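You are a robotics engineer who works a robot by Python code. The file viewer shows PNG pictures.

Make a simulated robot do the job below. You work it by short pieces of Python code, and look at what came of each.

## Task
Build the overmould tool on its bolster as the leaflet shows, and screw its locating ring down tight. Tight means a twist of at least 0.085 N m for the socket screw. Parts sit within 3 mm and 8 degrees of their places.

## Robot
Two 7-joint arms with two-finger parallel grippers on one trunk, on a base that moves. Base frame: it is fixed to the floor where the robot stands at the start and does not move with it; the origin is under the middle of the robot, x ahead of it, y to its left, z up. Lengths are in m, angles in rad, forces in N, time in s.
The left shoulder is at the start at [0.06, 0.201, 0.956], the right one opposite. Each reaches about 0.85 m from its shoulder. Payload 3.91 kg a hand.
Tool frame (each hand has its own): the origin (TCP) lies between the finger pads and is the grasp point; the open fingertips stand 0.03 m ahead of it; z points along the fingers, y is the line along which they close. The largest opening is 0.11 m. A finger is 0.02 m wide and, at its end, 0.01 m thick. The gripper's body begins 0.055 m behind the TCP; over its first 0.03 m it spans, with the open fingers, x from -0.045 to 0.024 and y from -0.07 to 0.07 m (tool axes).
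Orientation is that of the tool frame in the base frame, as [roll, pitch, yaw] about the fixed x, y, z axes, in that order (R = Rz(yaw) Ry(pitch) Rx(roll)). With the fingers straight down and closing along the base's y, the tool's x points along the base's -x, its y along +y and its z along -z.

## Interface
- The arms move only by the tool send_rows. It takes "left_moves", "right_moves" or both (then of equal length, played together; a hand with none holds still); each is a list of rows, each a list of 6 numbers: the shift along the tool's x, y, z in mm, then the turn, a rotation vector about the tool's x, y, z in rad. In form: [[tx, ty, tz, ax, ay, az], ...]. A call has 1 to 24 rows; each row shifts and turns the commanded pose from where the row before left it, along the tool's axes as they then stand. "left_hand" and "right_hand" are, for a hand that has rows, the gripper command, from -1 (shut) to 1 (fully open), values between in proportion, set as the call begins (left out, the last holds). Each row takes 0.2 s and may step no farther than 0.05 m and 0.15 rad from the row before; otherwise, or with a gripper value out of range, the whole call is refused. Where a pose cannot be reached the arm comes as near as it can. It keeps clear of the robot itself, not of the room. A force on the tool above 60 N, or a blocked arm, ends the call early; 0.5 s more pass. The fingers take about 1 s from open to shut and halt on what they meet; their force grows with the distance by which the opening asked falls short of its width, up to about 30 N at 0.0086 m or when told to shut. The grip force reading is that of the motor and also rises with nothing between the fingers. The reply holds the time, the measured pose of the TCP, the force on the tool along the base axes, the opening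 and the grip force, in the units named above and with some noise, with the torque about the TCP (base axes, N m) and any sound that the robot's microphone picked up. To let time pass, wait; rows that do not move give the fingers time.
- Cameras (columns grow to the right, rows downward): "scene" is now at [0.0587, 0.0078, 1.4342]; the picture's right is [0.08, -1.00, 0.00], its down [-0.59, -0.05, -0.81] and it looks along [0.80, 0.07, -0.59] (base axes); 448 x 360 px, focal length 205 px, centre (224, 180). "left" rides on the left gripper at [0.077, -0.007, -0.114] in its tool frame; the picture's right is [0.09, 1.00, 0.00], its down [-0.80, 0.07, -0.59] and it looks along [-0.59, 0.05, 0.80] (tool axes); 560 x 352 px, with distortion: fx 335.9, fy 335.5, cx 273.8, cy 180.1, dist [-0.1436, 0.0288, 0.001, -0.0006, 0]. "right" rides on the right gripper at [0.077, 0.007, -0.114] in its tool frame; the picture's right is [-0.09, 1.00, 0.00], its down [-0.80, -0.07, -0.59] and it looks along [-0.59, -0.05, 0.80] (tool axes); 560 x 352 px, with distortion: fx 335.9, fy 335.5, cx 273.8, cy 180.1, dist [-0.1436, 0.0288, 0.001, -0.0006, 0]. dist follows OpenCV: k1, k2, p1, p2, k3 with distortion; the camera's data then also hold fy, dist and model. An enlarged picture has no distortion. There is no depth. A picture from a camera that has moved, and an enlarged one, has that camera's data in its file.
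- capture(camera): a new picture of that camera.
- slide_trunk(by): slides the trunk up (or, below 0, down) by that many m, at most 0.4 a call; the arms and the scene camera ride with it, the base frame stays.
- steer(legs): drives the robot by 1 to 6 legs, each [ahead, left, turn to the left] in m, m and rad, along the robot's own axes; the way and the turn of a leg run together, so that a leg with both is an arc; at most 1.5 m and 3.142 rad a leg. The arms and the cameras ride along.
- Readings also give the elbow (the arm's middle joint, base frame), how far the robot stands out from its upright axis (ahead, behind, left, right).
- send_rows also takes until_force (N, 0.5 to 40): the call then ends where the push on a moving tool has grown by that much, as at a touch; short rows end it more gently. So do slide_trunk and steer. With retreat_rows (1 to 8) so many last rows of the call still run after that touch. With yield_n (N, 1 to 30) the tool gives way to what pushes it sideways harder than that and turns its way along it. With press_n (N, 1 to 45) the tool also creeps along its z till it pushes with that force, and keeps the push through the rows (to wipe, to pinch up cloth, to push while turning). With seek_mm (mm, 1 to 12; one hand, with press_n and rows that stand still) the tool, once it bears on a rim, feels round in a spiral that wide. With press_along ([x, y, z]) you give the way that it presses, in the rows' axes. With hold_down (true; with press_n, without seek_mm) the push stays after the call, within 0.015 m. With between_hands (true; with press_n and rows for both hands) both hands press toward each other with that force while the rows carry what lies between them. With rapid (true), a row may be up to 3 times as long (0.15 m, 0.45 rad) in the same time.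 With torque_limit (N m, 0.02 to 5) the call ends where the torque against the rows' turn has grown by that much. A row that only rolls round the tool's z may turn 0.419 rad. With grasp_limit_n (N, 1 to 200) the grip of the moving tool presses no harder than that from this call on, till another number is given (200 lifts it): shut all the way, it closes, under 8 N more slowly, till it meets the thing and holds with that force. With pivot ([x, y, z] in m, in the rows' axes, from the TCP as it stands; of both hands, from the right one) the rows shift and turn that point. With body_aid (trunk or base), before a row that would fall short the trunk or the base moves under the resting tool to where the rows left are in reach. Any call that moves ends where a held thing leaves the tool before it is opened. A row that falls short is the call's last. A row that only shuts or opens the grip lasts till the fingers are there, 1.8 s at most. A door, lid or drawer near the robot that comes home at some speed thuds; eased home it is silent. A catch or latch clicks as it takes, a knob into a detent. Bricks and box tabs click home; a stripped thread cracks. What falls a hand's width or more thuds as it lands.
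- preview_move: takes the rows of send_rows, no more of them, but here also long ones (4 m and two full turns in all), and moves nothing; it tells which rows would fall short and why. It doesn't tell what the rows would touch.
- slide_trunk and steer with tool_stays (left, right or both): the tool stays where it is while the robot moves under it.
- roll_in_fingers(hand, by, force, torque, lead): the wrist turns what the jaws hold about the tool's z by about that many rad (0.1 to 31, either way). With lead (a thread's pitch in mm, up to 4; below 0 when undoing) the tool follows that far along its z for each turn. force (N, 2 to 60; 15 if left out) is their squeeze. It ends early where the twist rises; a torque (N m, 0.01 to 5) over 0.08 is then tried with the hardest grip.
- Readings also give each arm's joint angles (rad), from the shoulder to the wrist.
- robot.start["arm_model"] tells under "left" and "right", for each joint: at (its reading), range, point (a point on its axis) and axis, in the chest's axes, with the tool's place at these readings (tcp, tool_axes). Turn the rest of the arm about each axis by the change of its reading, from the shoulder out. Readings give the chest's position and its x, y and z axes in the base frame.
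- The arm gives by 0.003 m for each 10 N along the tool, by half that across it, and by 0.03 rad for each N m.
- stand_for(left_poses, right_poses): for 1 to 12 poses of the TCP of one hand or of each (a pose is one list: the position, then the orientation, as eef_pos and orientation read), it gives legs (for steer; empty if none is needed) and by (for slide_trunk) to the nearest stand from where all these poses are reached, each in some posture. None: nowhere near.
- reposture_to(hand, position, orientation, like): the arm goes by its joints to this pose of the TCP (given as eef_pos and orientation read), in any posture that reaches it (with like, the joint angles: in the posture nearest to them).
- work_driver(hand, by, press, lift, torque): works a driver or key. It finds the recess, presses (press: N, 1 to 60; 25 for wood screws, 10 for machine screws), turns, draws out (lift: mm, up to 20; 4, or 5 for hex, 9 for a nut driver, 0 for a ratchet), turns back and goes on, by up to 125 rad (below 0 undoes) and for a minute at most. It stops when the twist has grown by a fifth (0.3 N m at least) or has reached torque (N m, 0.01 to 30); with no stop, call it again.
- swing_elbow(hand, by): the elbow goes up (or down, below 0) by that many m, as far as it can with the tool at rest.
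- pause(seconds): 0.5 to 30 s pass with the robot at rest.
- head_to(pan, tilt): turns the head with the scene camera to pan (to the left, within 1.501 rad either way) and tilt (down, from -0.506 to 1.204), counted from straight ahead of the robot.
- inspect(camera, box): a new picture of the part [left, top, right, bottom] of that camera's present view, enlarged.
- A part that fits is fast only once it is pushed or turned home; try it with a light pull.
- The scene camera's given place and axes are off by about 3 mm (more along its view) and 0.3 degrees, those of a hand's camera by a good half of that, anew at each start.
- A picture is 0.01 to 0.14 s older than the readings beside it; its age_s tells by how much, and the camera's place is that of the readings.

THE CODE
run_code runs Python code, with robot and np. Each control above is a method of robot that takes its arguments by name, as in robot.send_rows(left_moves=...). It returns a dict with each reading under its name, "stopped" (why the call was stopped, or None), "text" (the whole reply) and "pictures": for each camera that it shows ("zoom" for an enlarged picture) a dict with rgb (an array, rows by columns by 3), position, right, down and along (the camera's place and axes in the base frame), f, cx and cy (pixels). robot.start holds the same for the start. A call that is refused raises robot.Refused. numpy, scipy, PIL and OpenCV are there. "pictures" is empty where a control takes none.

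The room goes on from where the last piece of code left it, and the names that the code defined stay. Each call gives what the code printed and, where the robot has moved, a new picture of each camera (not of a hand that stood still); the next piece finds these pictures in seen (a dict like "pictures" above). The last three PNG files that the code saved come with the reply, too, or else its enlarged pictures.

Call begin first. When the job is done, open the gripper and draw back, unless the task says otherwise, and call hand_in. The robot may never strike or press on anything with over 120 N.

Request:
begin()

```text
The code runs in /workdir/runs/start0.
t: 0.0
left_eef_pos: [0.3427, 0.4644, 1.0238]
left_orientation: [-3.141, -0.002, 3.141]
left_force: [0.5, 0.6, -0.3]
left_ft_torque: [0.0, -0.01, 0.0]
left_finger_gap: 0.1101
left_grasp_force: 0.0
left_joint angles: [0.527, 0.024, 0.031, 1.517, -0.311, 1.436, -0.478]
left_elbow: [0.0649, 0.3201, 1.2703]
right_eef_pos: [0.396, -0.2045, 1.1034]
right_orientation: [-3.141, -0.001, -3.141]
right_force: [-0.5, -0.1, -0.5]
right_ft_torque: [-0.01, 0.01, 0.01]
right_finger_gap: 0.1101
right_grasp_force: 0.1
right_joint angles: [-0.14, 0.129, 0.227, 1.454, -0.358, 1.684, 0.349]
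right_elbow: [0.1034, -0.3125, 1.272]
trunk travel left (down, up): [-0.4, 0.19]
robot x, y, heading: [-0.0007, -0.0032, 0.002]
stands out: [0.444, 0.287, 0.534, 0.383]
chest position: [0.0011, 0.0009, 0.9567]
chest axes: [[1.0, 0.0, -0.0012], [0.0, 1.0, -0.0004], [0.0012, 0.0004, 1.0]]
head pan, tilt: [0.082, 0.632]
at 0 s; pictures: scene, right, left
```

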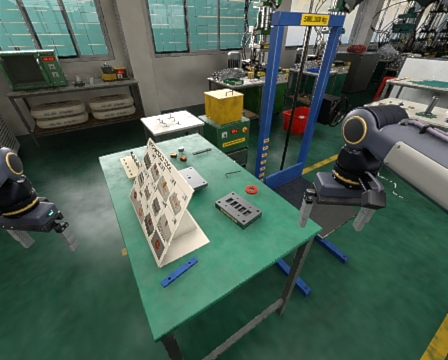

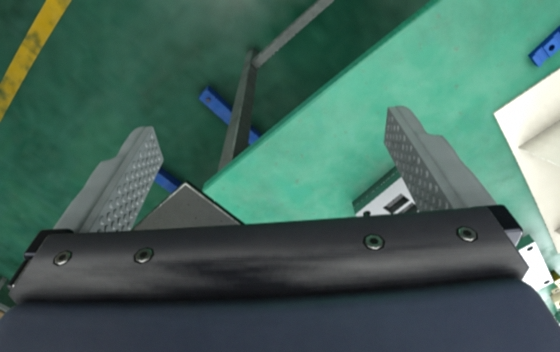

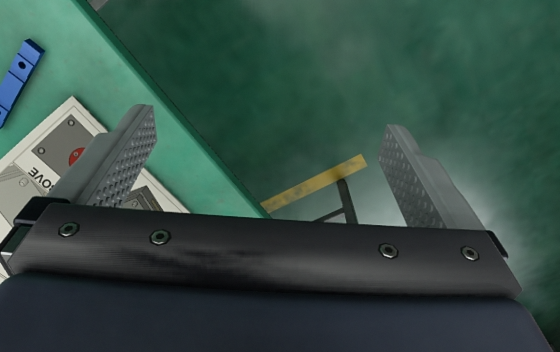

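```python
import json
print({k:v for k,v in robot.start.items() if k not in ('pictures','text')})
from PIL import Image
def save(p,name): Image.fromarray(np.asarray(p['rgb']).astype(np.uint8)).save(name)
r=robot.inspect(camera='scene',box=[90,110,330,310]); save(r['pictures']['zoom'],'a.png')
print(r['pictures']['zoom']['rgb'].shape, {k:v for k,v in r['pictures']['zoom'].items() if k!='rgb'})
r=robot.inspect(camera='scene',box=[115,135,215,275]); save(r['pictures']['zoom'],'b.png')
r=robot.inspect(camera='scene',box=[160,140,280,240]); save(r['pictures']['zoom'],'c.png')
```

```text
{'stopped': None, 't': 0.0, 'left_eef_pos': [0.3427, 0.4644, 1.0238], 'left_orientation': [-3.141, -0.002, 3.141], 'left_force': [0.5, 0.6, -0.3], 'left_ft_torque': [0.0, -0.01, 0.0], 'left_finger_gap': 0.1101, 'left_grasp_force': 0.0, 'left_joint angles': [0.527, 0.024, 0.031, 1.517, -0.311, 1.436, -0.478], 'left_elbow': [0.0649, 0.3201, 1.2703], 'right_eef_pos': [0.396, -0.2045, 1.1034], 'right_orientation': [-3.141, -0.001, -3.141], 'right_force': [-0.5, -0.1, -0.5], 'right_ft_torque': [-0.01, 0.01, 0.01], 'right_finger_gap': 0.1101, 'right_grasp_force': 0.1, 'right_joint angles': [-0.14, 0.129, 0.227, 1.454, -0.358, 1.684, 0.349], 'right_elbow': [0.1034, -0.3125, 1.272], 'trunk travel left (down, up)': [-0.4, 0.19], 'robot x, y, heading': [-0.0007, -0.0032, 0.002], 'stands out': [0.444, 0.287, 0.534, 0.383], 'chest position': [0.0011, 0.0009, 0.9567], 'chest axes': [[1.0, 0.0, -0.0012], [0.0, 1.0, -0.0004], [0.0012, 0.0004, 1.0]], 'head pan, tilt': [0.082, 0.632], 'arm_model': {'left': {'at': [0.52657, 0.02443, 0.03124, 1.51617, -0.31015, 1.43588, -0.47909], 'range': [[-2.25147, 2.25147], [-1.46608, 2.05949], [-2.56563, 2.56563], [0.03491, 2.6529], [-2.86234, 2.86234], [-2.00713, 2.00713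], [-3.00197, 3.00197]], 'point': [[0.0591, 0.1459, -0.1508], [0.0589, 0.201, 0.0004], [0.0609, 0.2369, 0.0952], [0.0657, 0.3206, 0.3164], [0.1535, 0.3662, 0.3031], [0.3401, 0.4631, 0.2748], [0.3402, 0.4632, 0.2048]], 'axis': [[-0.0011, 0.3425, 0.9395], [-0.5022, 0.8122, -0.2967], [-0.02, -0.3539, -0.9351], [-0.475, 0.8263, -0.3026], [-0.8796, -0.4567, 0.1333], [-0.4609, 0.8875, -0.0001], [-0.0012, -0.0005, 1.0]], 'slides': [False, False, False, False, False, False, False], 'tcp': [0.3403, 0.4632, 0.0698], 'tool_axes': [[-1.0, 0.0001, -0.0012], [0.0001, 1.0, 0.0005], [0.0012, 0.0005, -1.0]]}, 'right': {'at': [-0.13963, 0.12863, 0.22724, 1.45438, -0.35727, 1.68494, 0.34854], 'range': [[-2.25147, 2.25147], [-1.46608, 2.05949], [-2.56563, 2.56563], [0.03491, 2.6529], [-2.86234, 2.86234], [-2.00713, 2.00713], [-3.00197, 3.00197]], 'point': [[0.0591, -0.1466, -0.151], [0.0589, -0.2018, 0.0002], [0.0716, -0.2346, 0.0953], [0.1014, -0.3112, 0.3172], [0.1947, -0.2774, 0.3287], [0.3928, -0.2056, 0.3532], [0.3929, -0.2056, 0.2832]], 'axis': [[0.0011, 0.3433, -0.9392], [-0.1395, 0.9301, 0.3398], [0.1259, -0.3237, 0.9378], [-0.3572, 0.8671, 0.3473], [0.9339, 0.3385, 0.1154], [-0.3408, 0.9401, -0.0001], [0.0015, 0.0005, -1.0]], 'slides': [False, False, False, False, False, False, False], 'tcp': [0.3931, -0.2055, 0.1482], 'tool_axes': [[-1.0, 0.0008, -0.0015], [0.0008, 1.0, 0.0005], [0.0015, 0.0005, -1.0]]}}}
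(360, 448, 3) {'position': array([0.0587, 0.0078, 1.4342]), 'right': array([ 8.200e-02, -9.966e-01,  3.000e-04]), 'down': array([-0.5897, -0.0488, -0.8061]), 'along': array([ 0.8034,  0.0659, -0.5917]), 'f': 368.9, 'cx': 249.2, 'cy': 126.0, 'age_s': 0.05}
at 0 s; pictures: a.png, b.png, c.png
```

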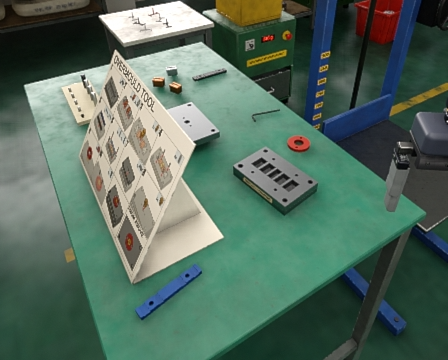

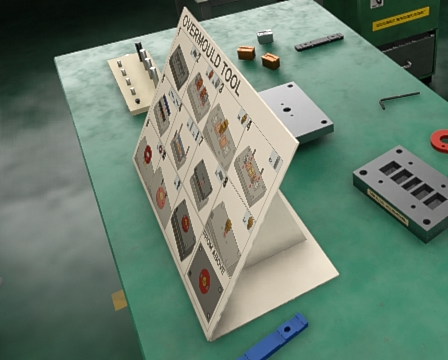

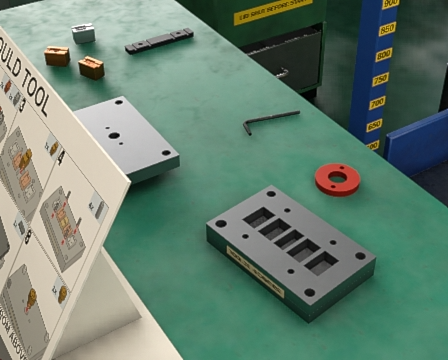

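```python
import cv2
ims=[]
P={}
for i,(pan,tilt) in enumerate([(1.4,0.6),(0.7,0.6),(-0.7,0.6),(-1.4,0.6)]):
    r=robot.head_to(pan=pan,tilt=tilt)
    p=r['pictures'].get('scene') or robot.capture(camera='scene')['pictures']['scene']
    P[i]=p
    ims.append(p['rgb'])
Image.fromarray(np.vstack([np.hstack(ims[:2]),np.hstack(ims[2:])])).save('a.png')
r=robot.head_to(pan=0.082,tilt=0.632)
print(r['text'])
```

```text
t: 8.7
left_eef_pos: [0.3429, 0.4648, 1.024]
left_orientation: [-3.141, -0.002, 3.141]
left_force: [0.6, -0.4, 0.2]
left_ft_torque: [0.01, 0.05, 0.0]
left_finger_gap: 0.1101
left_grasp_force: 0.1
left_joint angles: [0.527, 0.026, 0.031, 1.513, -0.311, 1.438, -0.48]
left_elbow: [0.0676, 0.3198, 1.2723]
right_eef_pos: [0.3958, -0.2044, 1.1032]
right_orientation: [-3.141, -0.003, -3.141]
right_force: [-0.2, 0.3, -0.2]
right_ft_torque: [0.01, -0.01, 0.03]
right_finger_gap: 0.1101
right_grasp_force: 0.1
right_joint angles: [-0.14, 0.129, 0.227, 1.456, -0.358, 1.686, 0.349]
right_elbow: [0.1034, -0.3125, 1.272]
trunk travel left (down, up): [-0.4, 0.19]
robot x, y, heading: [-0.0007, -0.0032, 0.002]
stands out: [0.444, 0.287, 0.535, 0.383]
chest position: [0.0011, 0.0009, 0.9567]
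chest axes: [[1.0, 0.0, -0.0012], [0.0, 1.0, -0.0004], [0.0012, 0.0004, 1.0]]
head pan, tilt: [0.08, 0.632]
at 9 s; pictures: scene, a.png
```

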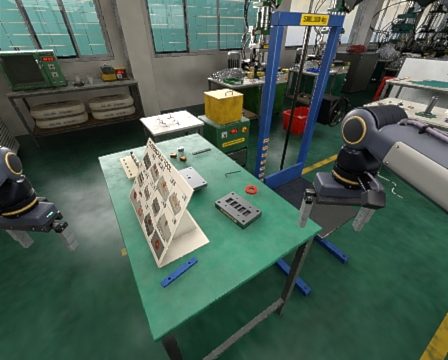

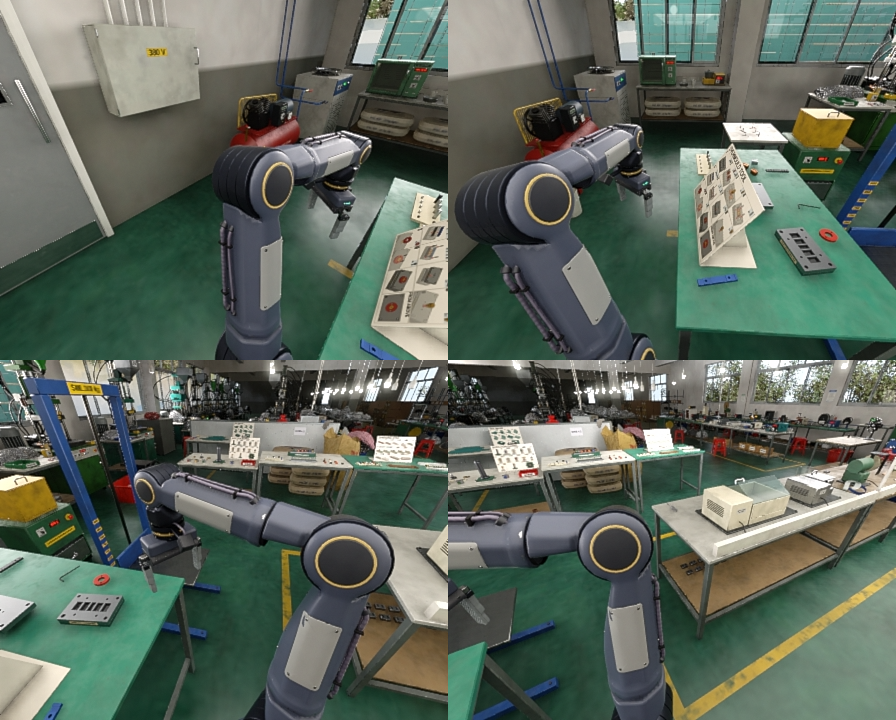

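```python
from scipy.spatial.transform import Rotation as Rot
def ray(p,u,v):
    f=p['f']; fy=p.get('fy',f)
    if p.get('dist') is not None:
        K=np.array([[f,0,p['cx']],[0,fy,p['cy']],[0,0,1.]])
        x,y=cv2.undistortPoints(np.array([[[u,v]]],float),K,np.array(p['dist'],float)).ravel()
    else:
        x=(u-p['cx'])/f; y=(v-p['cy'])/fy
    d=np.array(p['along'])+x*np.array(p['right'])+y*np.array(p['down'])
    return np.array(p['position'],float), d/np.linalg.norm(d)
def atz(p,u,v,z):
    o,d=ray(p,u,v); return o+d*(z-o[2])/d[2]
def tri(obs):
    A=np.zeros((3,3));b=np.zeros(3);rs=[]
    for p,u,v in obs:
        o,d=ray(p,u,v); M=np.eye(3)-np.outer(d,d); A+=M;b+=M@o; rs.append((o,M))
    X=np.linalg.solve(A,b)
    return X,[round(float(np.linalg.norm(M@(X-o)))*1000,1) for o,M in rs]
def proj(p,X):
    X=np.atleast_2d(X)-np.array(p['position']); 
    c=np.stack([X@np.array(p['right']),X@np.array(p['down']),X@np.array(p['along'])],1)
    f=p['f']; fy=p.get('fy',f)
    K=np.array([[f,0,p['cx']],[0,fy,p['cy']],[0,0,1.]])
    dist=np.array(p['dist'],float) if p.get('dist') is not None else np.zeros(5)
    return cv2.projectPoints(c,np.zeros(3),np.zeros(3),K,dist)[0].reshape(-1,2)
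np.set_printoptions(precision=4,suppress=True,linewidth=160)
S=robot.start['pictures']
print({k:v for k,v in S['left'].items() if k!='rgb'})
print(tri([(S['scene'],321,228),(S['right'],203,189)]))
print(tri([(S['scene'],159,267),(S['left'],74,97),(S['right'],494,113)]))
for z in [0.75]:
  for uv in [(321,228),(152,340),(99,157),(197,133),(238,209),(193,181),(159,267),(209,242)]:
    print(uv,atz(S['scene'],*uv,z))
```

```text
{'position': array([0.2647, 0.4579, 1.1393]), 'right': array([-0.0884,  0.9961,  0.0009]), 'down': array([0.802 , 0.0706, 0.5931]), 'along': array([ 0.5908,  0.0531, -0.8051]), 'f': 335.9, 'cx': 273.8, 'cy': 180.1, 'fy': 335.5, 'dist': array([-0.1436,  0.0288,  0.001 , -0.0006,  0.    ]), 'model': 'radial', 'age_s': 0.038}
(array([ 0.6588, -0.3494,  0.7673]), [1.5, 1.5])
(array([0.4966, 0.2107, 0.72  ]), [81.0, 43.4, 94.6])
(321, 228) [ 0.676  -0.3581  0.75  ]
(152, 340) [0.2347 0.2196 0.75  ]
(99, 157) [1.1771 0.9348 0.75  ]
(197, 133) [1.6191 0.3583 0.75  ]
(238, 209) [ 0.7621 -0.001   0.75  ]
(193, 181) [0.9639 0.2564 0.75  ]
(159, 267) [0.4447 0.2725 0.75  ]
(209, 242) [0.5655 0.1094 0.75  ]
at 9 s; pictures: none, as the robot has not moved
```

```python
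B0=np.array([0.232,0.215]); e1=np.array([0.797,0.604]); e2=np.array([0.604,-0.797])
def tf(X): 
    d=np.array(X[:2])-B0; return np.array([d@e1,d@e2])
for uv in [(0,297),(110,234),(215,180),(335,265),(352,276)]:
    X=atz(P[0],*uv,0); print(uv,X,tf(X))
for uv in [(130,210),(200,135),(170,140)]:
    X=atz(P[1],*uv,0); print(uv,X,tf(X))
r=robot.head_to(pan=1.5,tilt=0.95)
p=r['pictures'].get('scene') or robot.capture(camera='scene')['pictures']['scene']
save(p,'a.png')
```

```text
(0, 297) [-1.389   1.0326  0.    ] [-0.7981 -1.6307]
(110, 234) [-0.8073  1.4829  0.    ] [-0.0625 -1.6383]
(215, 180) [0.2352 2.1658 0.    ] [ 1.1808 -1.5528]
(335, 265) [0.9891 0.8577 0.    ] [ 0.9916 -0.055 ]
(352, 276) [1.0577 0.7553 0.    ] [0.9844 0.0681]
(130, 210) [0.6065 1.7882 0.    ] [ 1.2487 -1.0277]
(200, 135) [2.4593 2.6631 0.    ] [ 3.2538 -0.6058]
(170, 140) [ 1.9689  2.8994 -0.    ] [ 3.0057 -1.0904]
at 11 s; pictures: scene, a.png
```

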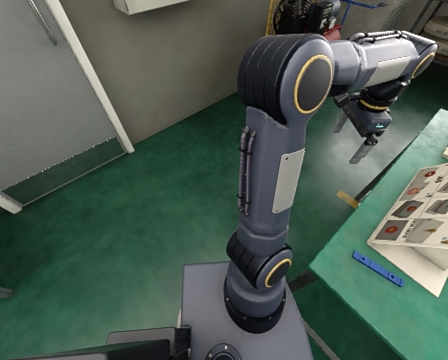

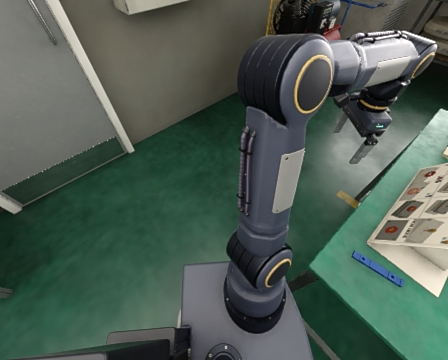

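```python
def brief(r):
    ks=['t','stopped','left_eef_pos','left_orientation','left_force','left_finger_gap','left_grasp_force','right_eef_pos','right_orientation','right_force','right_finger_gap','right_grasp_force','robot x, y, heading','trunk travel left (down, up)']
    print({k:r.get(k) for k in ks})
r=robot.slide_trunk(by=0.15)
r=robot.head_to(pan=0,tilt=0.7)
r=robot.steer(legs=[[-0.36,0.48,0]]); brief(r)
r=robot.steer(legs=[[0,0,-0.922]]); brief(r)
```

```text
{'t': 18.8, 'stopped': None, 'left_eef_pos': [-0.013, 0.9482, 1.1737], 'left_orientation': [-3.14, 0.0, 3.134], 'left_force': [-0.5, -0.5, 0.2], 'left_finger_gap': 0.1101, 'left_grasp_force': 0.0, 'right_eef_pos': [0.0368, 0.2788, 1.252], 'right_orientation': [-3.14, -0.003, 3.137], 'right_force': [0.1, 0.2, -0.2], 'right_finger_gap': 0.1101, 'right_grasp_force': 0.1, 'robot x, y, heading': [-0.3608, 0.4869, -0.0], 'trunk travel left (down, up)': [-0.55, 0.04]}
{'t': 21.4, 'stopped': None, 'left_eef_pos': [0.2182, 0.4873, 1.1743], 'left_orientation': [-3.141, -0.003, 2.21], 'left_force': [0.8, -0.2, -0.7], 'left_finger_gap': 0.1101, 'left_grasp_force': 0.0, 'right_eef_pos': [-0.2873, 0.0452, 1.2524], 'right_orientation': [3.141, -0.002, 2.21], 'right_force': [0.3, -0.6, 0.3], 'right_finger_gap': 0.1101, 'right_grasp_force': 0.1, 'robot x, y, heading': [-0.3612, 0.4865, -0.932], 'trunk travel left (down, up)': [-0.55, 0.04]}
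at 21 s; pictures: scene, right, left
```

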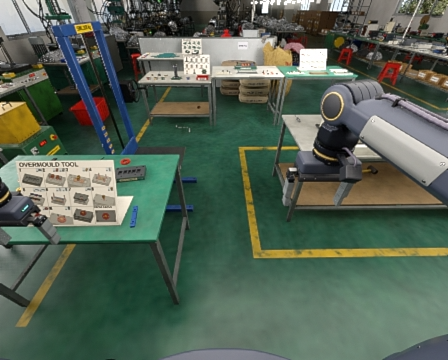

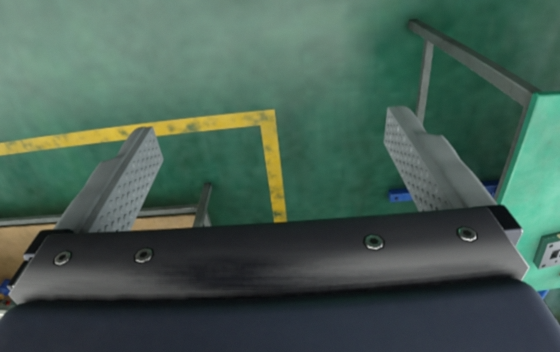

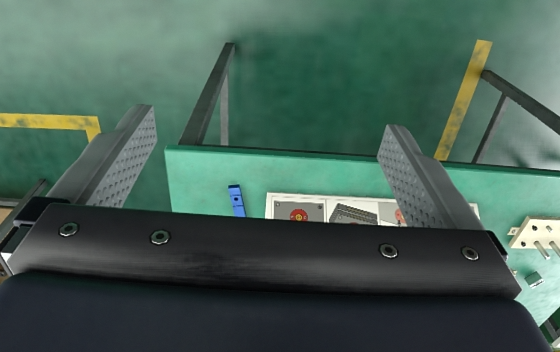

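```python
r=robot.steer(legs=[[0,0.72,0]]); brief(r)
r=robot.slide_trunk(by=-0.2)
r=robot.head_to(pan=0,tilt=0.6)
```

```text
{'t': 25.4, 'stopped': None, 'left_eef_pos': [0.7956, 0.9168, 1.1761], 'left_orientation': [3.141, -0.001, 2.211], 'left_force': [-0.2, 1.0, -0.6], 'left_finger_gap': 0.1101, 'left_grasp_force': 0.1, 'right_eef_pos': [0.2905, 0.4742, 1.2517], 'right_orientation': [3.141, -0.002, 2.21], 'right_force': [0.6, -0.4, -0.4], 'right_finger_gap': 0.1101, 'right_grasp_force': 0.0, 'robot x, y, heading': [0.2186, 0.9141, -0.935], 'trunk travel left (down, up)': [-0.55, 0.04]}
at 29 s; pictures: scene, right, left
```

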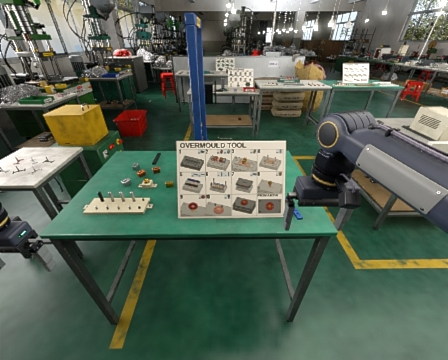

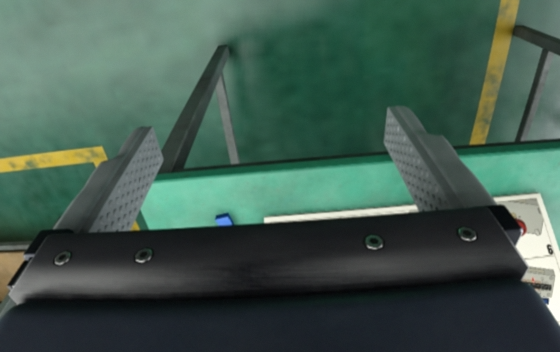

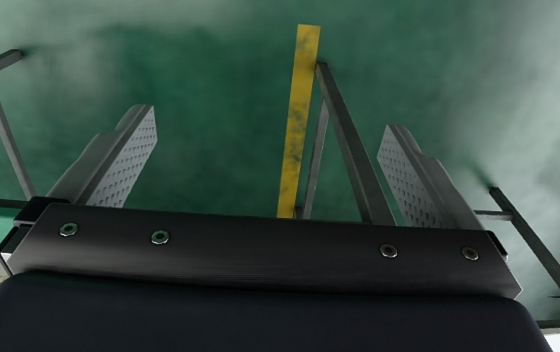

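```python
def zoom(cam,box,name=None,scale=2):
    p=robot.inspect(camera=cam,box=[int(b) for b in box])['pictures']['zoom']
    if name:
        im=Image.fromarray(p['rgb']); im.resize((im.width*scale,im.height*scale),Image.LANCZOS).save(name)
    return p
zoom('scene',[172,135,292,225],'a.png')
zoom('scene',[176,138,240,190],'b.png')
zoom('scene',[226,138,290,190],'c.png')
```

```text
at 29 s; pictures: a.png, b.png, c.png
```

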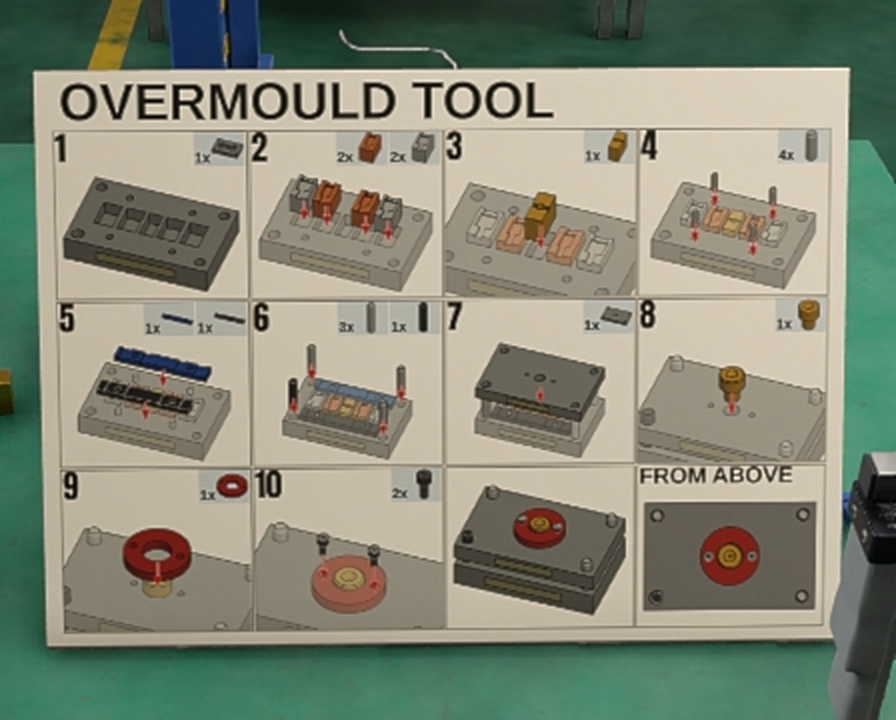

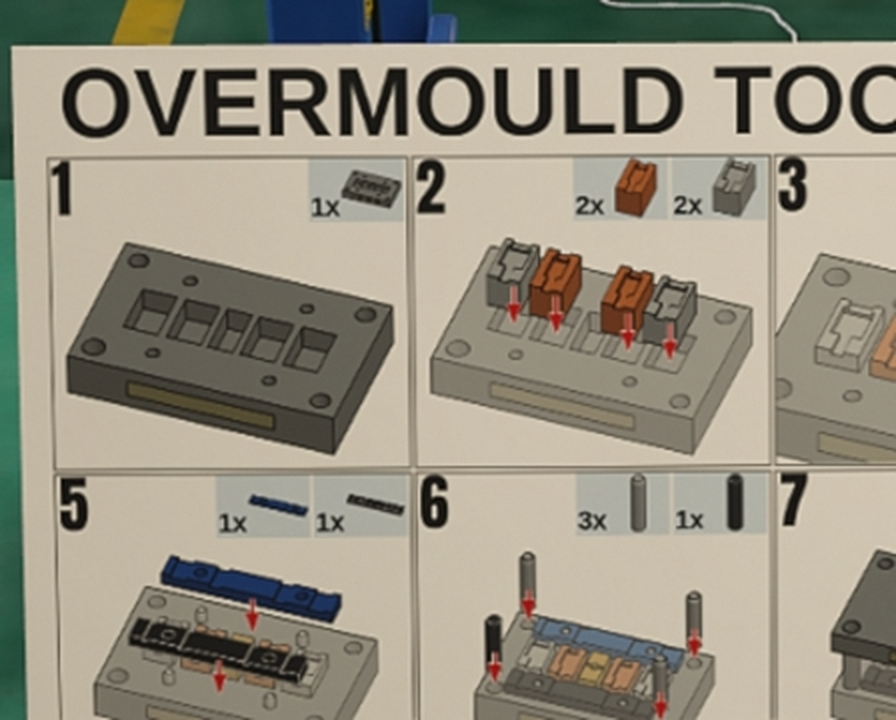

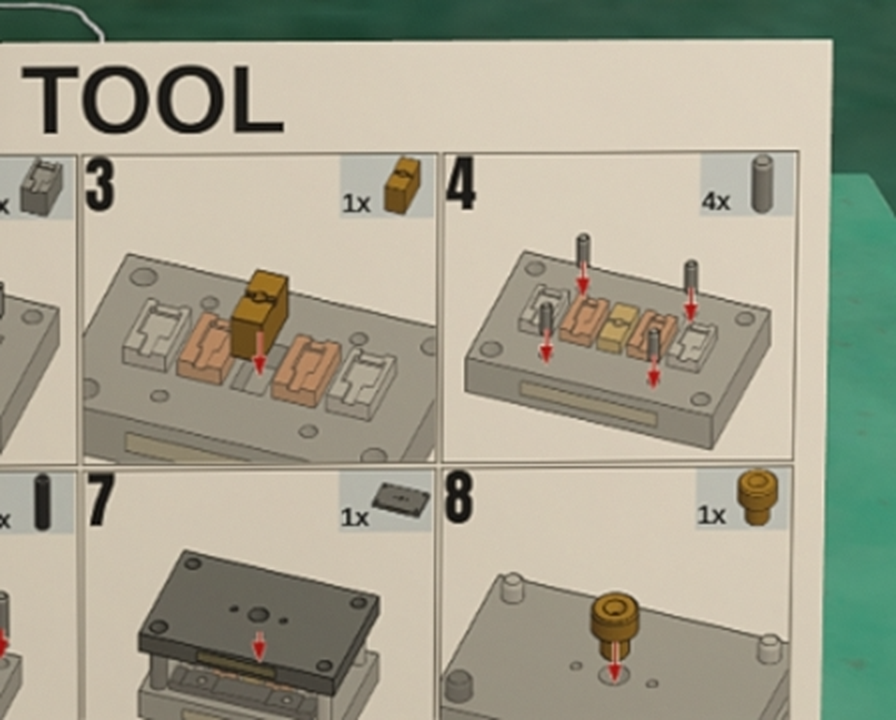

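```python
ANG=-0.922
RW=Rot.from_euler('z',ANG).as_matrix()   # work frame axes in base frame: X into bench, Y left
OW=np.array([0.232,0.215,0.])
def W(X): return (np.array(X,float)-OW)@RW
def Bs(Xw): return np.array(Xw,float)@RW.T+OW
def Wd(d): return np.array(d,float)@RW
LAST={}
def upd(r):
    LAST.clear(); LAST.update(r); return r
def state():
    return upd(robot.capture(camera='scene'))
def pose(h,r=None):
    r=r or LAST
    return W(r[h+'_eef_pos']), RW.T@Rot.from_euler('xyz',r[h+'_orientation']).as_matrix()
RDOWN=np.diag([-1.,1,-1])
def Rd(yaw=0,pitch=0,roll=0):
    # yaw about work z; pitch>0 leans the fingers toward the tool's -x side (ahead); degrees
    return Rot.from_euler('z',yaw,degrees=True).as_matrix()@Rot.from_euler('y',-pitch,degrees=True).as_matrix()@Rot.from_euler('x',roll,degrees=True).as_matrix()@RDOWN
def ypr(R):
    y,p,r=Rot.from_matrix(R@RDOWN.T).as_euler('ZYX',degrees=True); return np.array([y,-p,r])
def mkrows(p0,R0,p1,R1,step=0.04,astep=0.12,nmin=1):
    rv=Rot.from_matrix(R0.T@R1).as_rotvec()
    n=int(max(nmin,np.ceil(np.linalg.norm(p1-p0)/step),np.ceil(np.linalg.norm(rv)/astep)))
    rows=[];R=R0.copy()
    for i in range(n):
        rows.append([float(x) for x in list(R.T@(p1-p0)/n*1000)+list(rv/n)])
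        R=R@Rot.from_rotvec(rv/n).as_matrix()
    return rows
def show(h,r=None):
    r=r or LAST
    p,R=pose(h,r)
    print(h,'t',r['t'],'p',p,'ypr',np.round(ypr(R),2),'F',np.round(Wd(r[h+'_force']),1),'T',np.round(Wd(r[h+'_ft_torque']),2),'gap',r[h+'_finger_gap'],'gf',r[h+'_grasp_force'],'stop:',r.get('stopped'))
def Wp(p):
    q=dict(p); q['position']=W(p['position'])
    for k in ('right','down','along'): q[k]=Wd(p[k])
    return q
r=state(); print(r.keys()); print(r['text'])
sc=Wp(r['pictures']['scene'])
for uv in [(178,218),(286,217),(38,235),(337,233),(112,151),(291,152)]:
    print(uv,atz(sc,*uv,0.765))
show('left');show('right')
```

```text
dict_keys(['stopped', 'text', 'taken', 'pictures'])
taken
(178, 218) [0.1172 0.6013 0.765 ]
(286, 217) [0.1191 0.144  0.765 ]
(38, 235) [0.0308 1.1245 0.765 ]
(337, 233) [ 0.0305 -0.0322  0.765 ]
(112, 151) [0.7492 1.1561 0.765 ]
(291, 152) [ 0.7243 -0.0462  0.765 ]
Traceback (most recent call last):
  File "code8", line 42, in <module>
    show('left');show('right')
    ~~~~^^^^^^^^
  File "code8", line 32, in show
    p,R=pose(h,r)
        ~~~~^^^^^
  File "code8", line 15, in pose
    return W(r[h+'_eef_pos']), RW.T@Rot.from_euler('xyz',r[h+'_orientation']).as_matrix()
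             ~^^^^^^^^^^^^^^
KeyError: 'left_eef_pos'
at 29 s; pictures: none, as the robot has not moved
```

```python
def state(t=0.5):
    return upd(robot.pause(seconds=t))
def cap(cam): return Wp(robot.capture(camera=cam)['pictures'][cam])
def send(h,rows,grip=None,**kw):
    a={h+'_moves':rows}
    if grip is not None: a[h+'_hand']=float(grip)
    return upd(robot.send_rows(**a,**kw))
def move(h,p=None,R=None,grip=None,step=0.04,astep=0.12,quiet=False,**kw):
    p0,R0=pose(h)
    p=p0 if p is None else np.array(p,float); R=R0 if R is None else R
    rows=mkrows(p0,R0,p,R,step,astep)
    while rows:
        r=send(h,rows[:24],grip,**kw); rows=rows[24:]
        if r['stopped']: break
    if not quiet or r['stopped']: show(h)
    return r
def prev(h,p,R):
    p0,R0=pose(h); r=robot.preview_move(**{h+'_moves':mkrows(p0,R0,np.array(p,float),R,0.1,0.3)}); print(r['text']); return r
r=state(); show('left'); show('right'); print(W([*r['robot x, y, heading'][:2],0]))
prev('right',[-0.08,0.37,1.05],Rd(0,35))
```

```text
left t 29.9 p [-0.219   0.8742  0.9749] ypr [-0.49 -0.06  0.03] F [ 0.1 -0.1  1.1] T [ 0.   -0.01 -0.01] gap 0.1101 gf 0.1 stop: None
right t 29.9 p [-0.1702  0.2056  1.0536] ypr [-0.44 -0.11  0.02] F [0.1 0.6 0.8] T [-0.03  0.01 -0.01] gap 0.1101 gf 0.0 stop: None
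[-0.5652  0.4115  0.    ]
every row is in reach
at 30 s; pictures: scene
```

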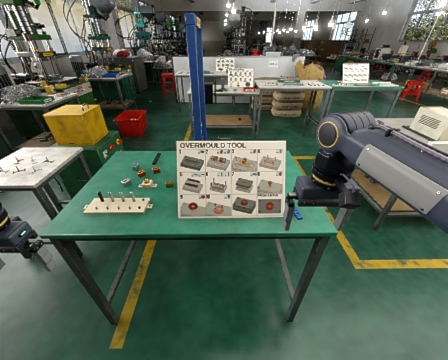

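```python
move('right',[0.0,0.38,1.05],Rd(5,37))
def rsave(p,name,scale=1,rot=True):
    a=p['rgb'][::-1,::-1] if rot else p['rgb']
    im=Image.fromarray(np.ascontiguousarray(a)); 
    if scale!=1: im=im.resize((int(im.width*scale),int(im.height*scale)),Image.LANCZOS)
    im.save(name)
rsave(cap('right'),'a.png',2)
```

```text
right t 32.5 p [-0.0047  0.3771  1.0502] ypr [ 4.89 37.01 -0.03] F [-0.6 -0.2 -0.4] T [-0.01 -0.01  0.01] gap 0.1101 gf 0.1 stop: None
at 32 s; pictures: scene, right, a.png
```

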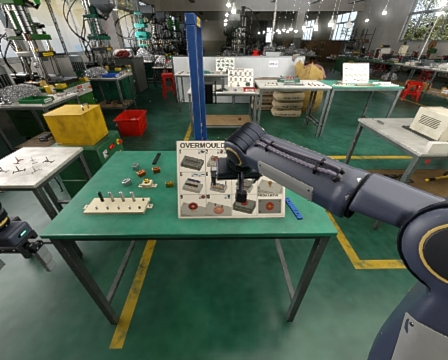

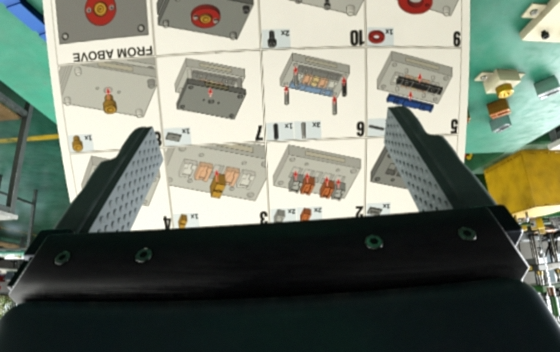

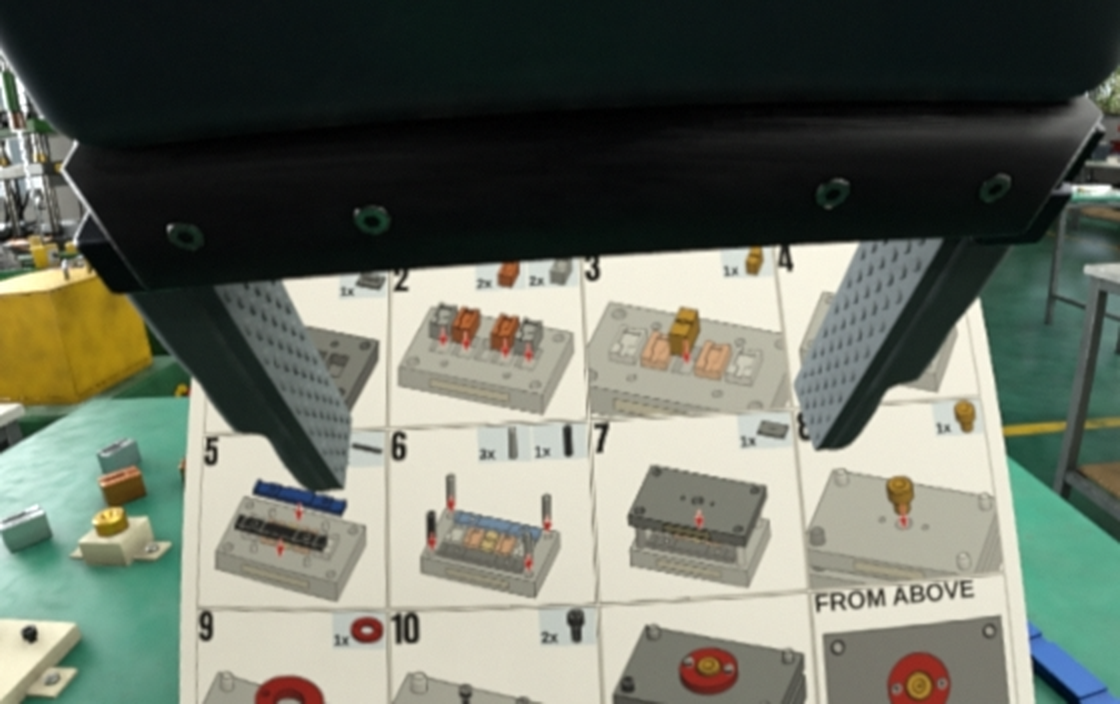

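```python
def hz(cam,box):
    return Wp(robot.inspect(camera=cam,box=[int(b) for b in box])['pictures']['zoom'])
def grid(ps,name,cols=2,rot=True,scale=1):
    ims=[np.ascontiguousarray(p['rgb'][::-1,::-1] if rot else p['rgb']) for p in ps]
    while len(ims)%cols: ims.append(np.zeros_like(ims[0]))
    im=Image.fromarray(np.vstack([np.hstack(ims[i:i+cols]) for i in range(0,len(ims),cols)]))
    if scale!=1: im=im.resize((int(im.width*scale),int(im.height*scale)),Image.LANCZOS)
    im.save(name)
grid([hz('right',[268,140,368,205]),hz('right',[165,140,270,208])],'a.png',1,scale=1.8)
grid([hz('right',[365,50,460,116]),hz('right',[260,48,365,120])],'b.png',1,scale=1.8)
grid([hz('right',[160,52,265,125]),hz('right',[55,60,160,125])],'c.png',1,scale=1.8)
```

```text
at 32 s; pictures: a.png, b.png, c.png
```

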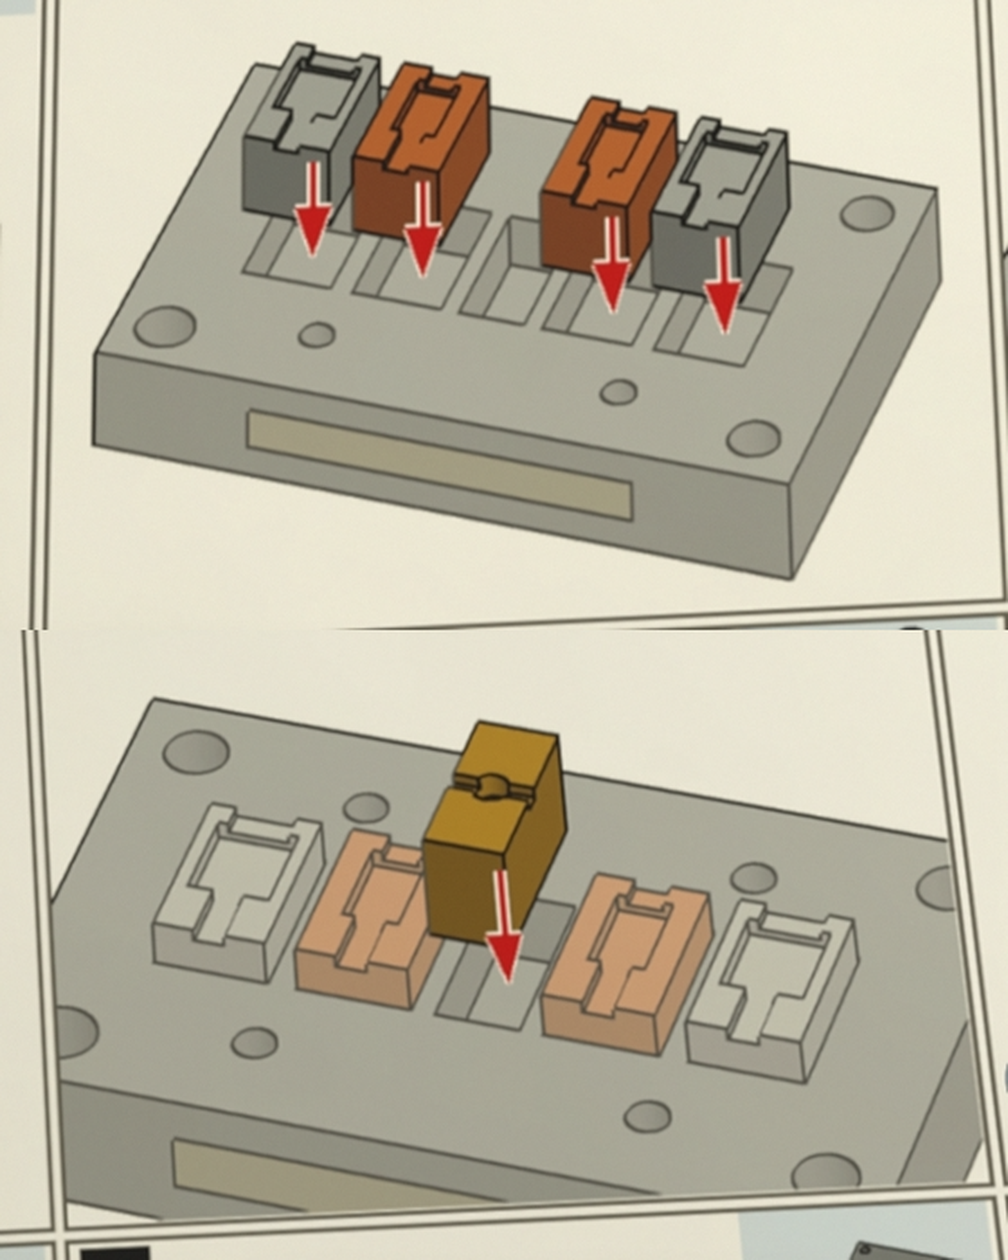

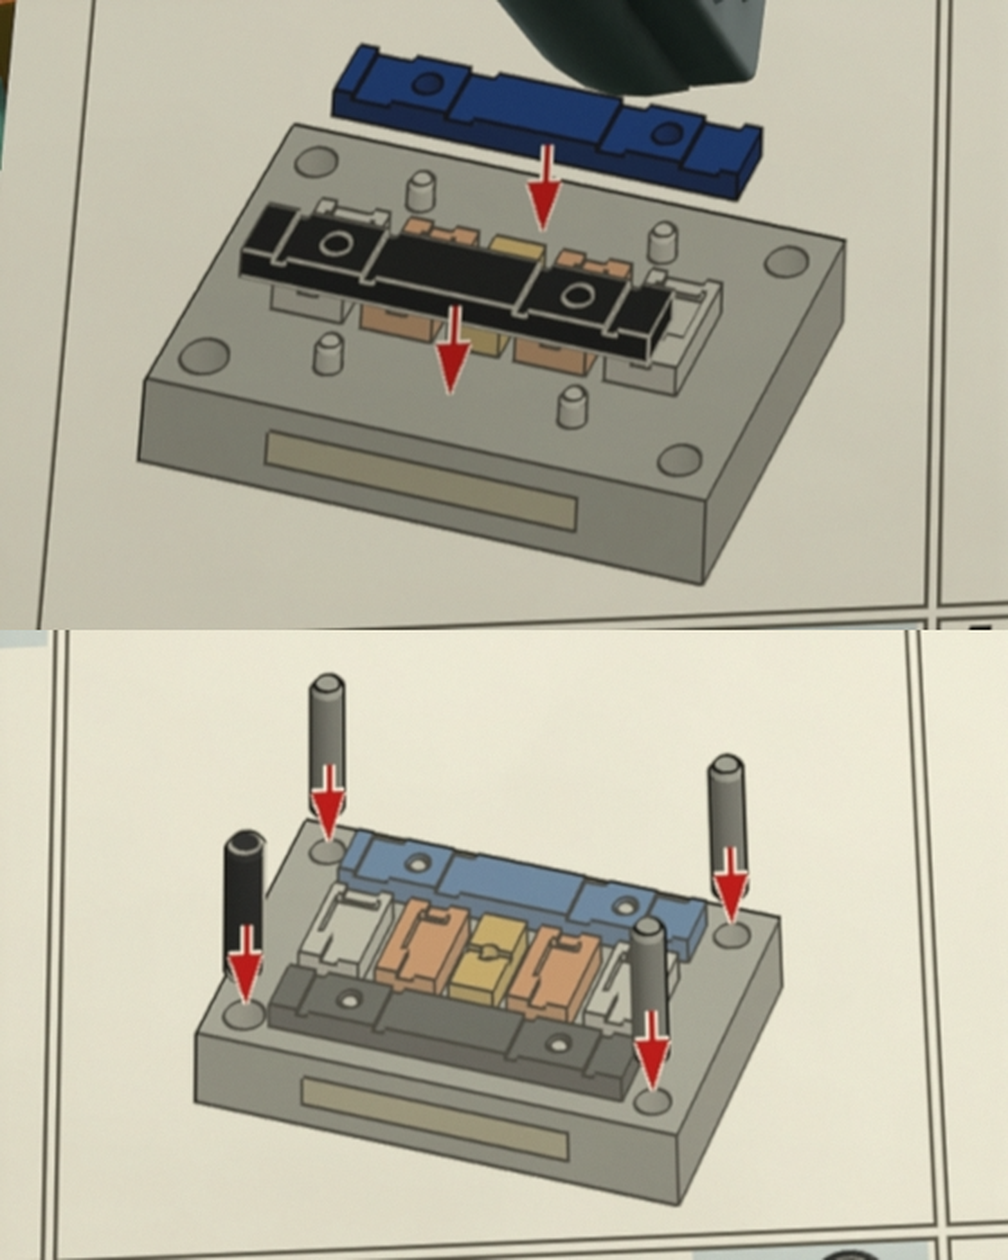

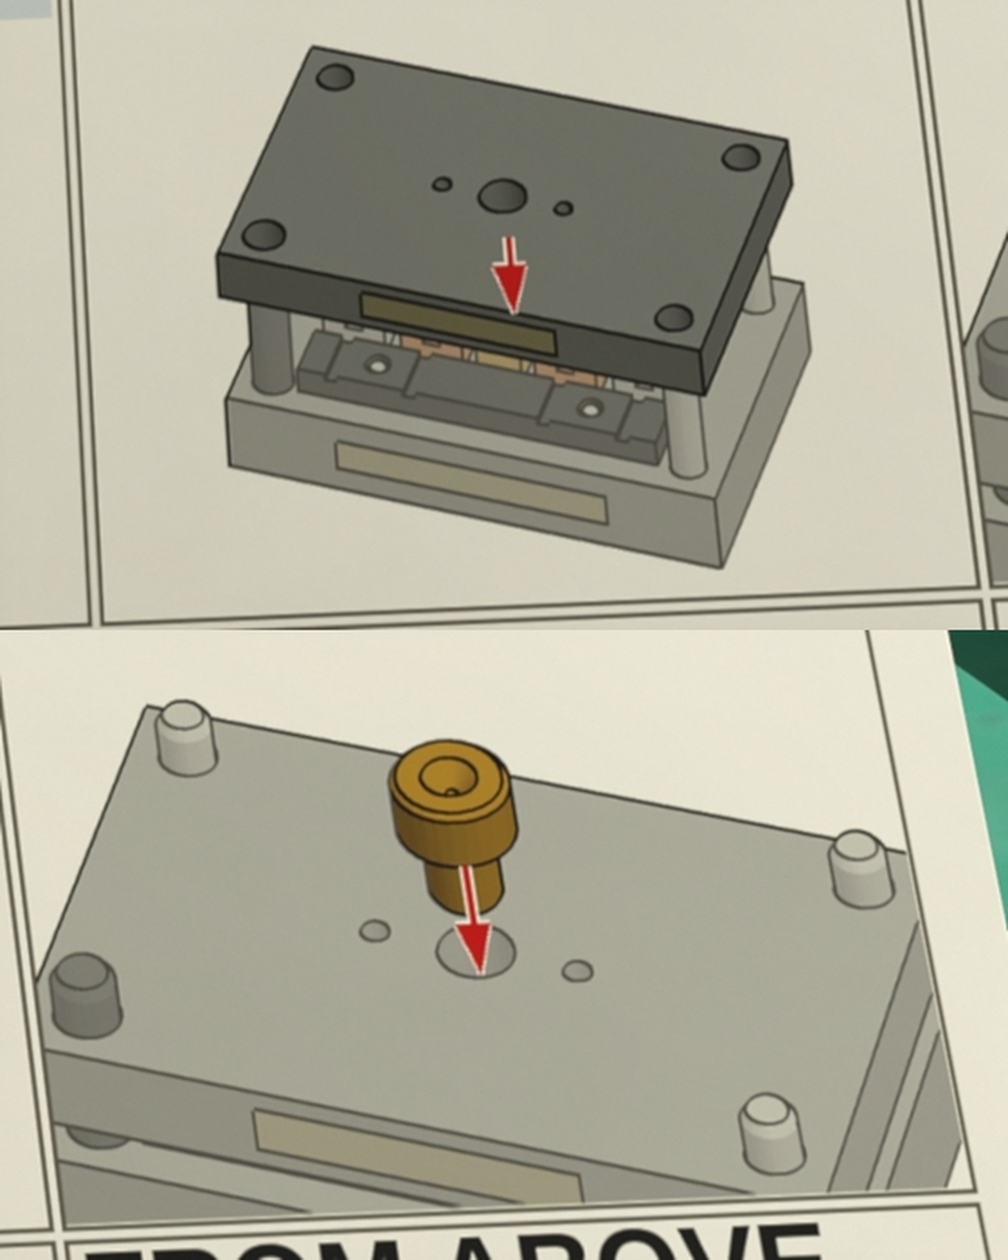

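```python
move('right',[-0.02,0.38,0.98],Rd(5,35))
rsave(cap('right'),'a.png',2)
```

```text
right t 33.3 p [-0.0189  0.3802  0.9796] ypr [ 4.78 35.18  0.09] F [-0.4  0.5  0.7] T [-0.02  0.01  0.  ] gap 0.1101 gf 0.1 stop: None
at 33 s; pictures: scene, right, a.png
```

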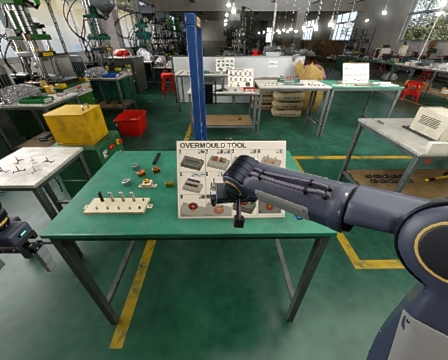

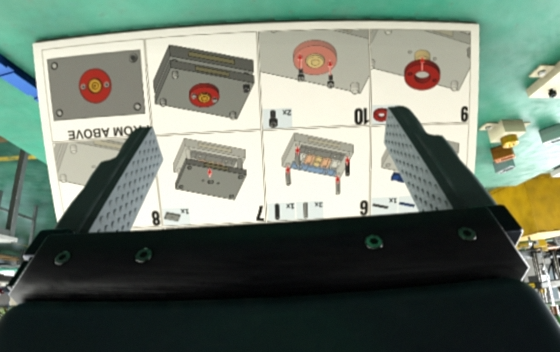

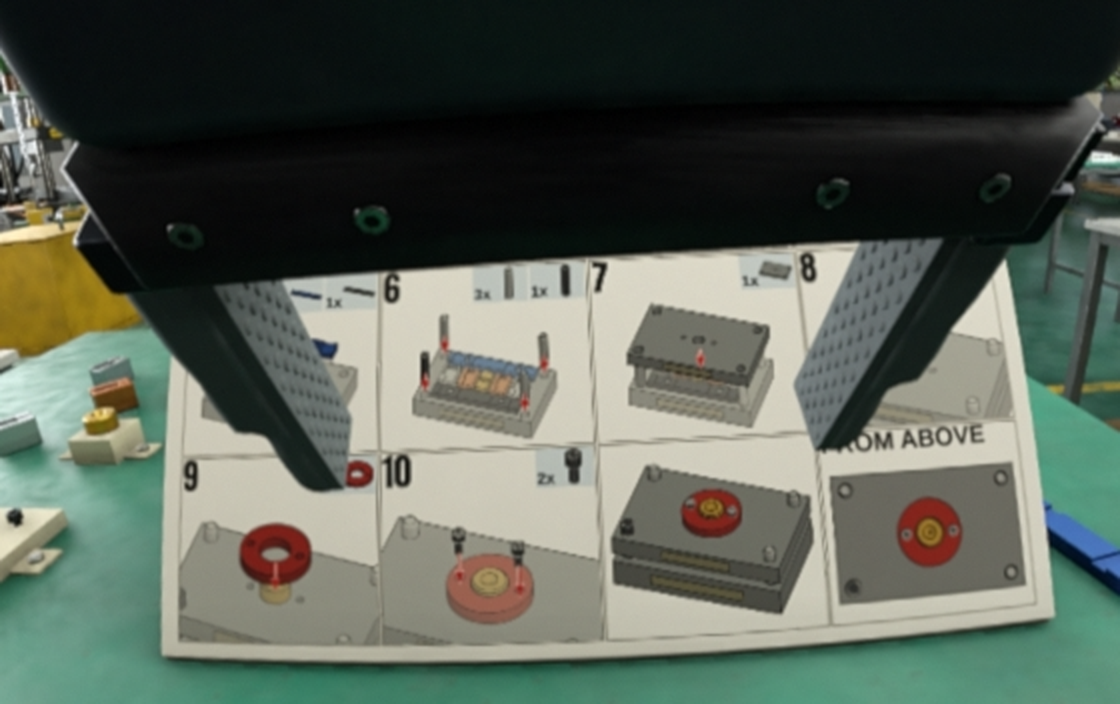

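```python
grid([hz('right',[368,30,472,100]),hz('right',[258,30,370,100])],'a.png',1,scale=1.8)
grid([hz('right',[142,40,262,122]),hz('right',[35,45,155,125])],'b.png',1,scale=1.8)
move('right',[0.03,0.39,1.14],Rd(5,38))
```

```text
right t 34.9 p [0.0322 0.3911 1.1389] ypr [ 5.47 37.7  -0.32] F [-0.8 -0.7  0.7] T [ 0.02 -0.01  0.  ] gap 0.1101 gf 0.0 stop: None
at 35 s; pictures: scene, right, a.png, b.png
```

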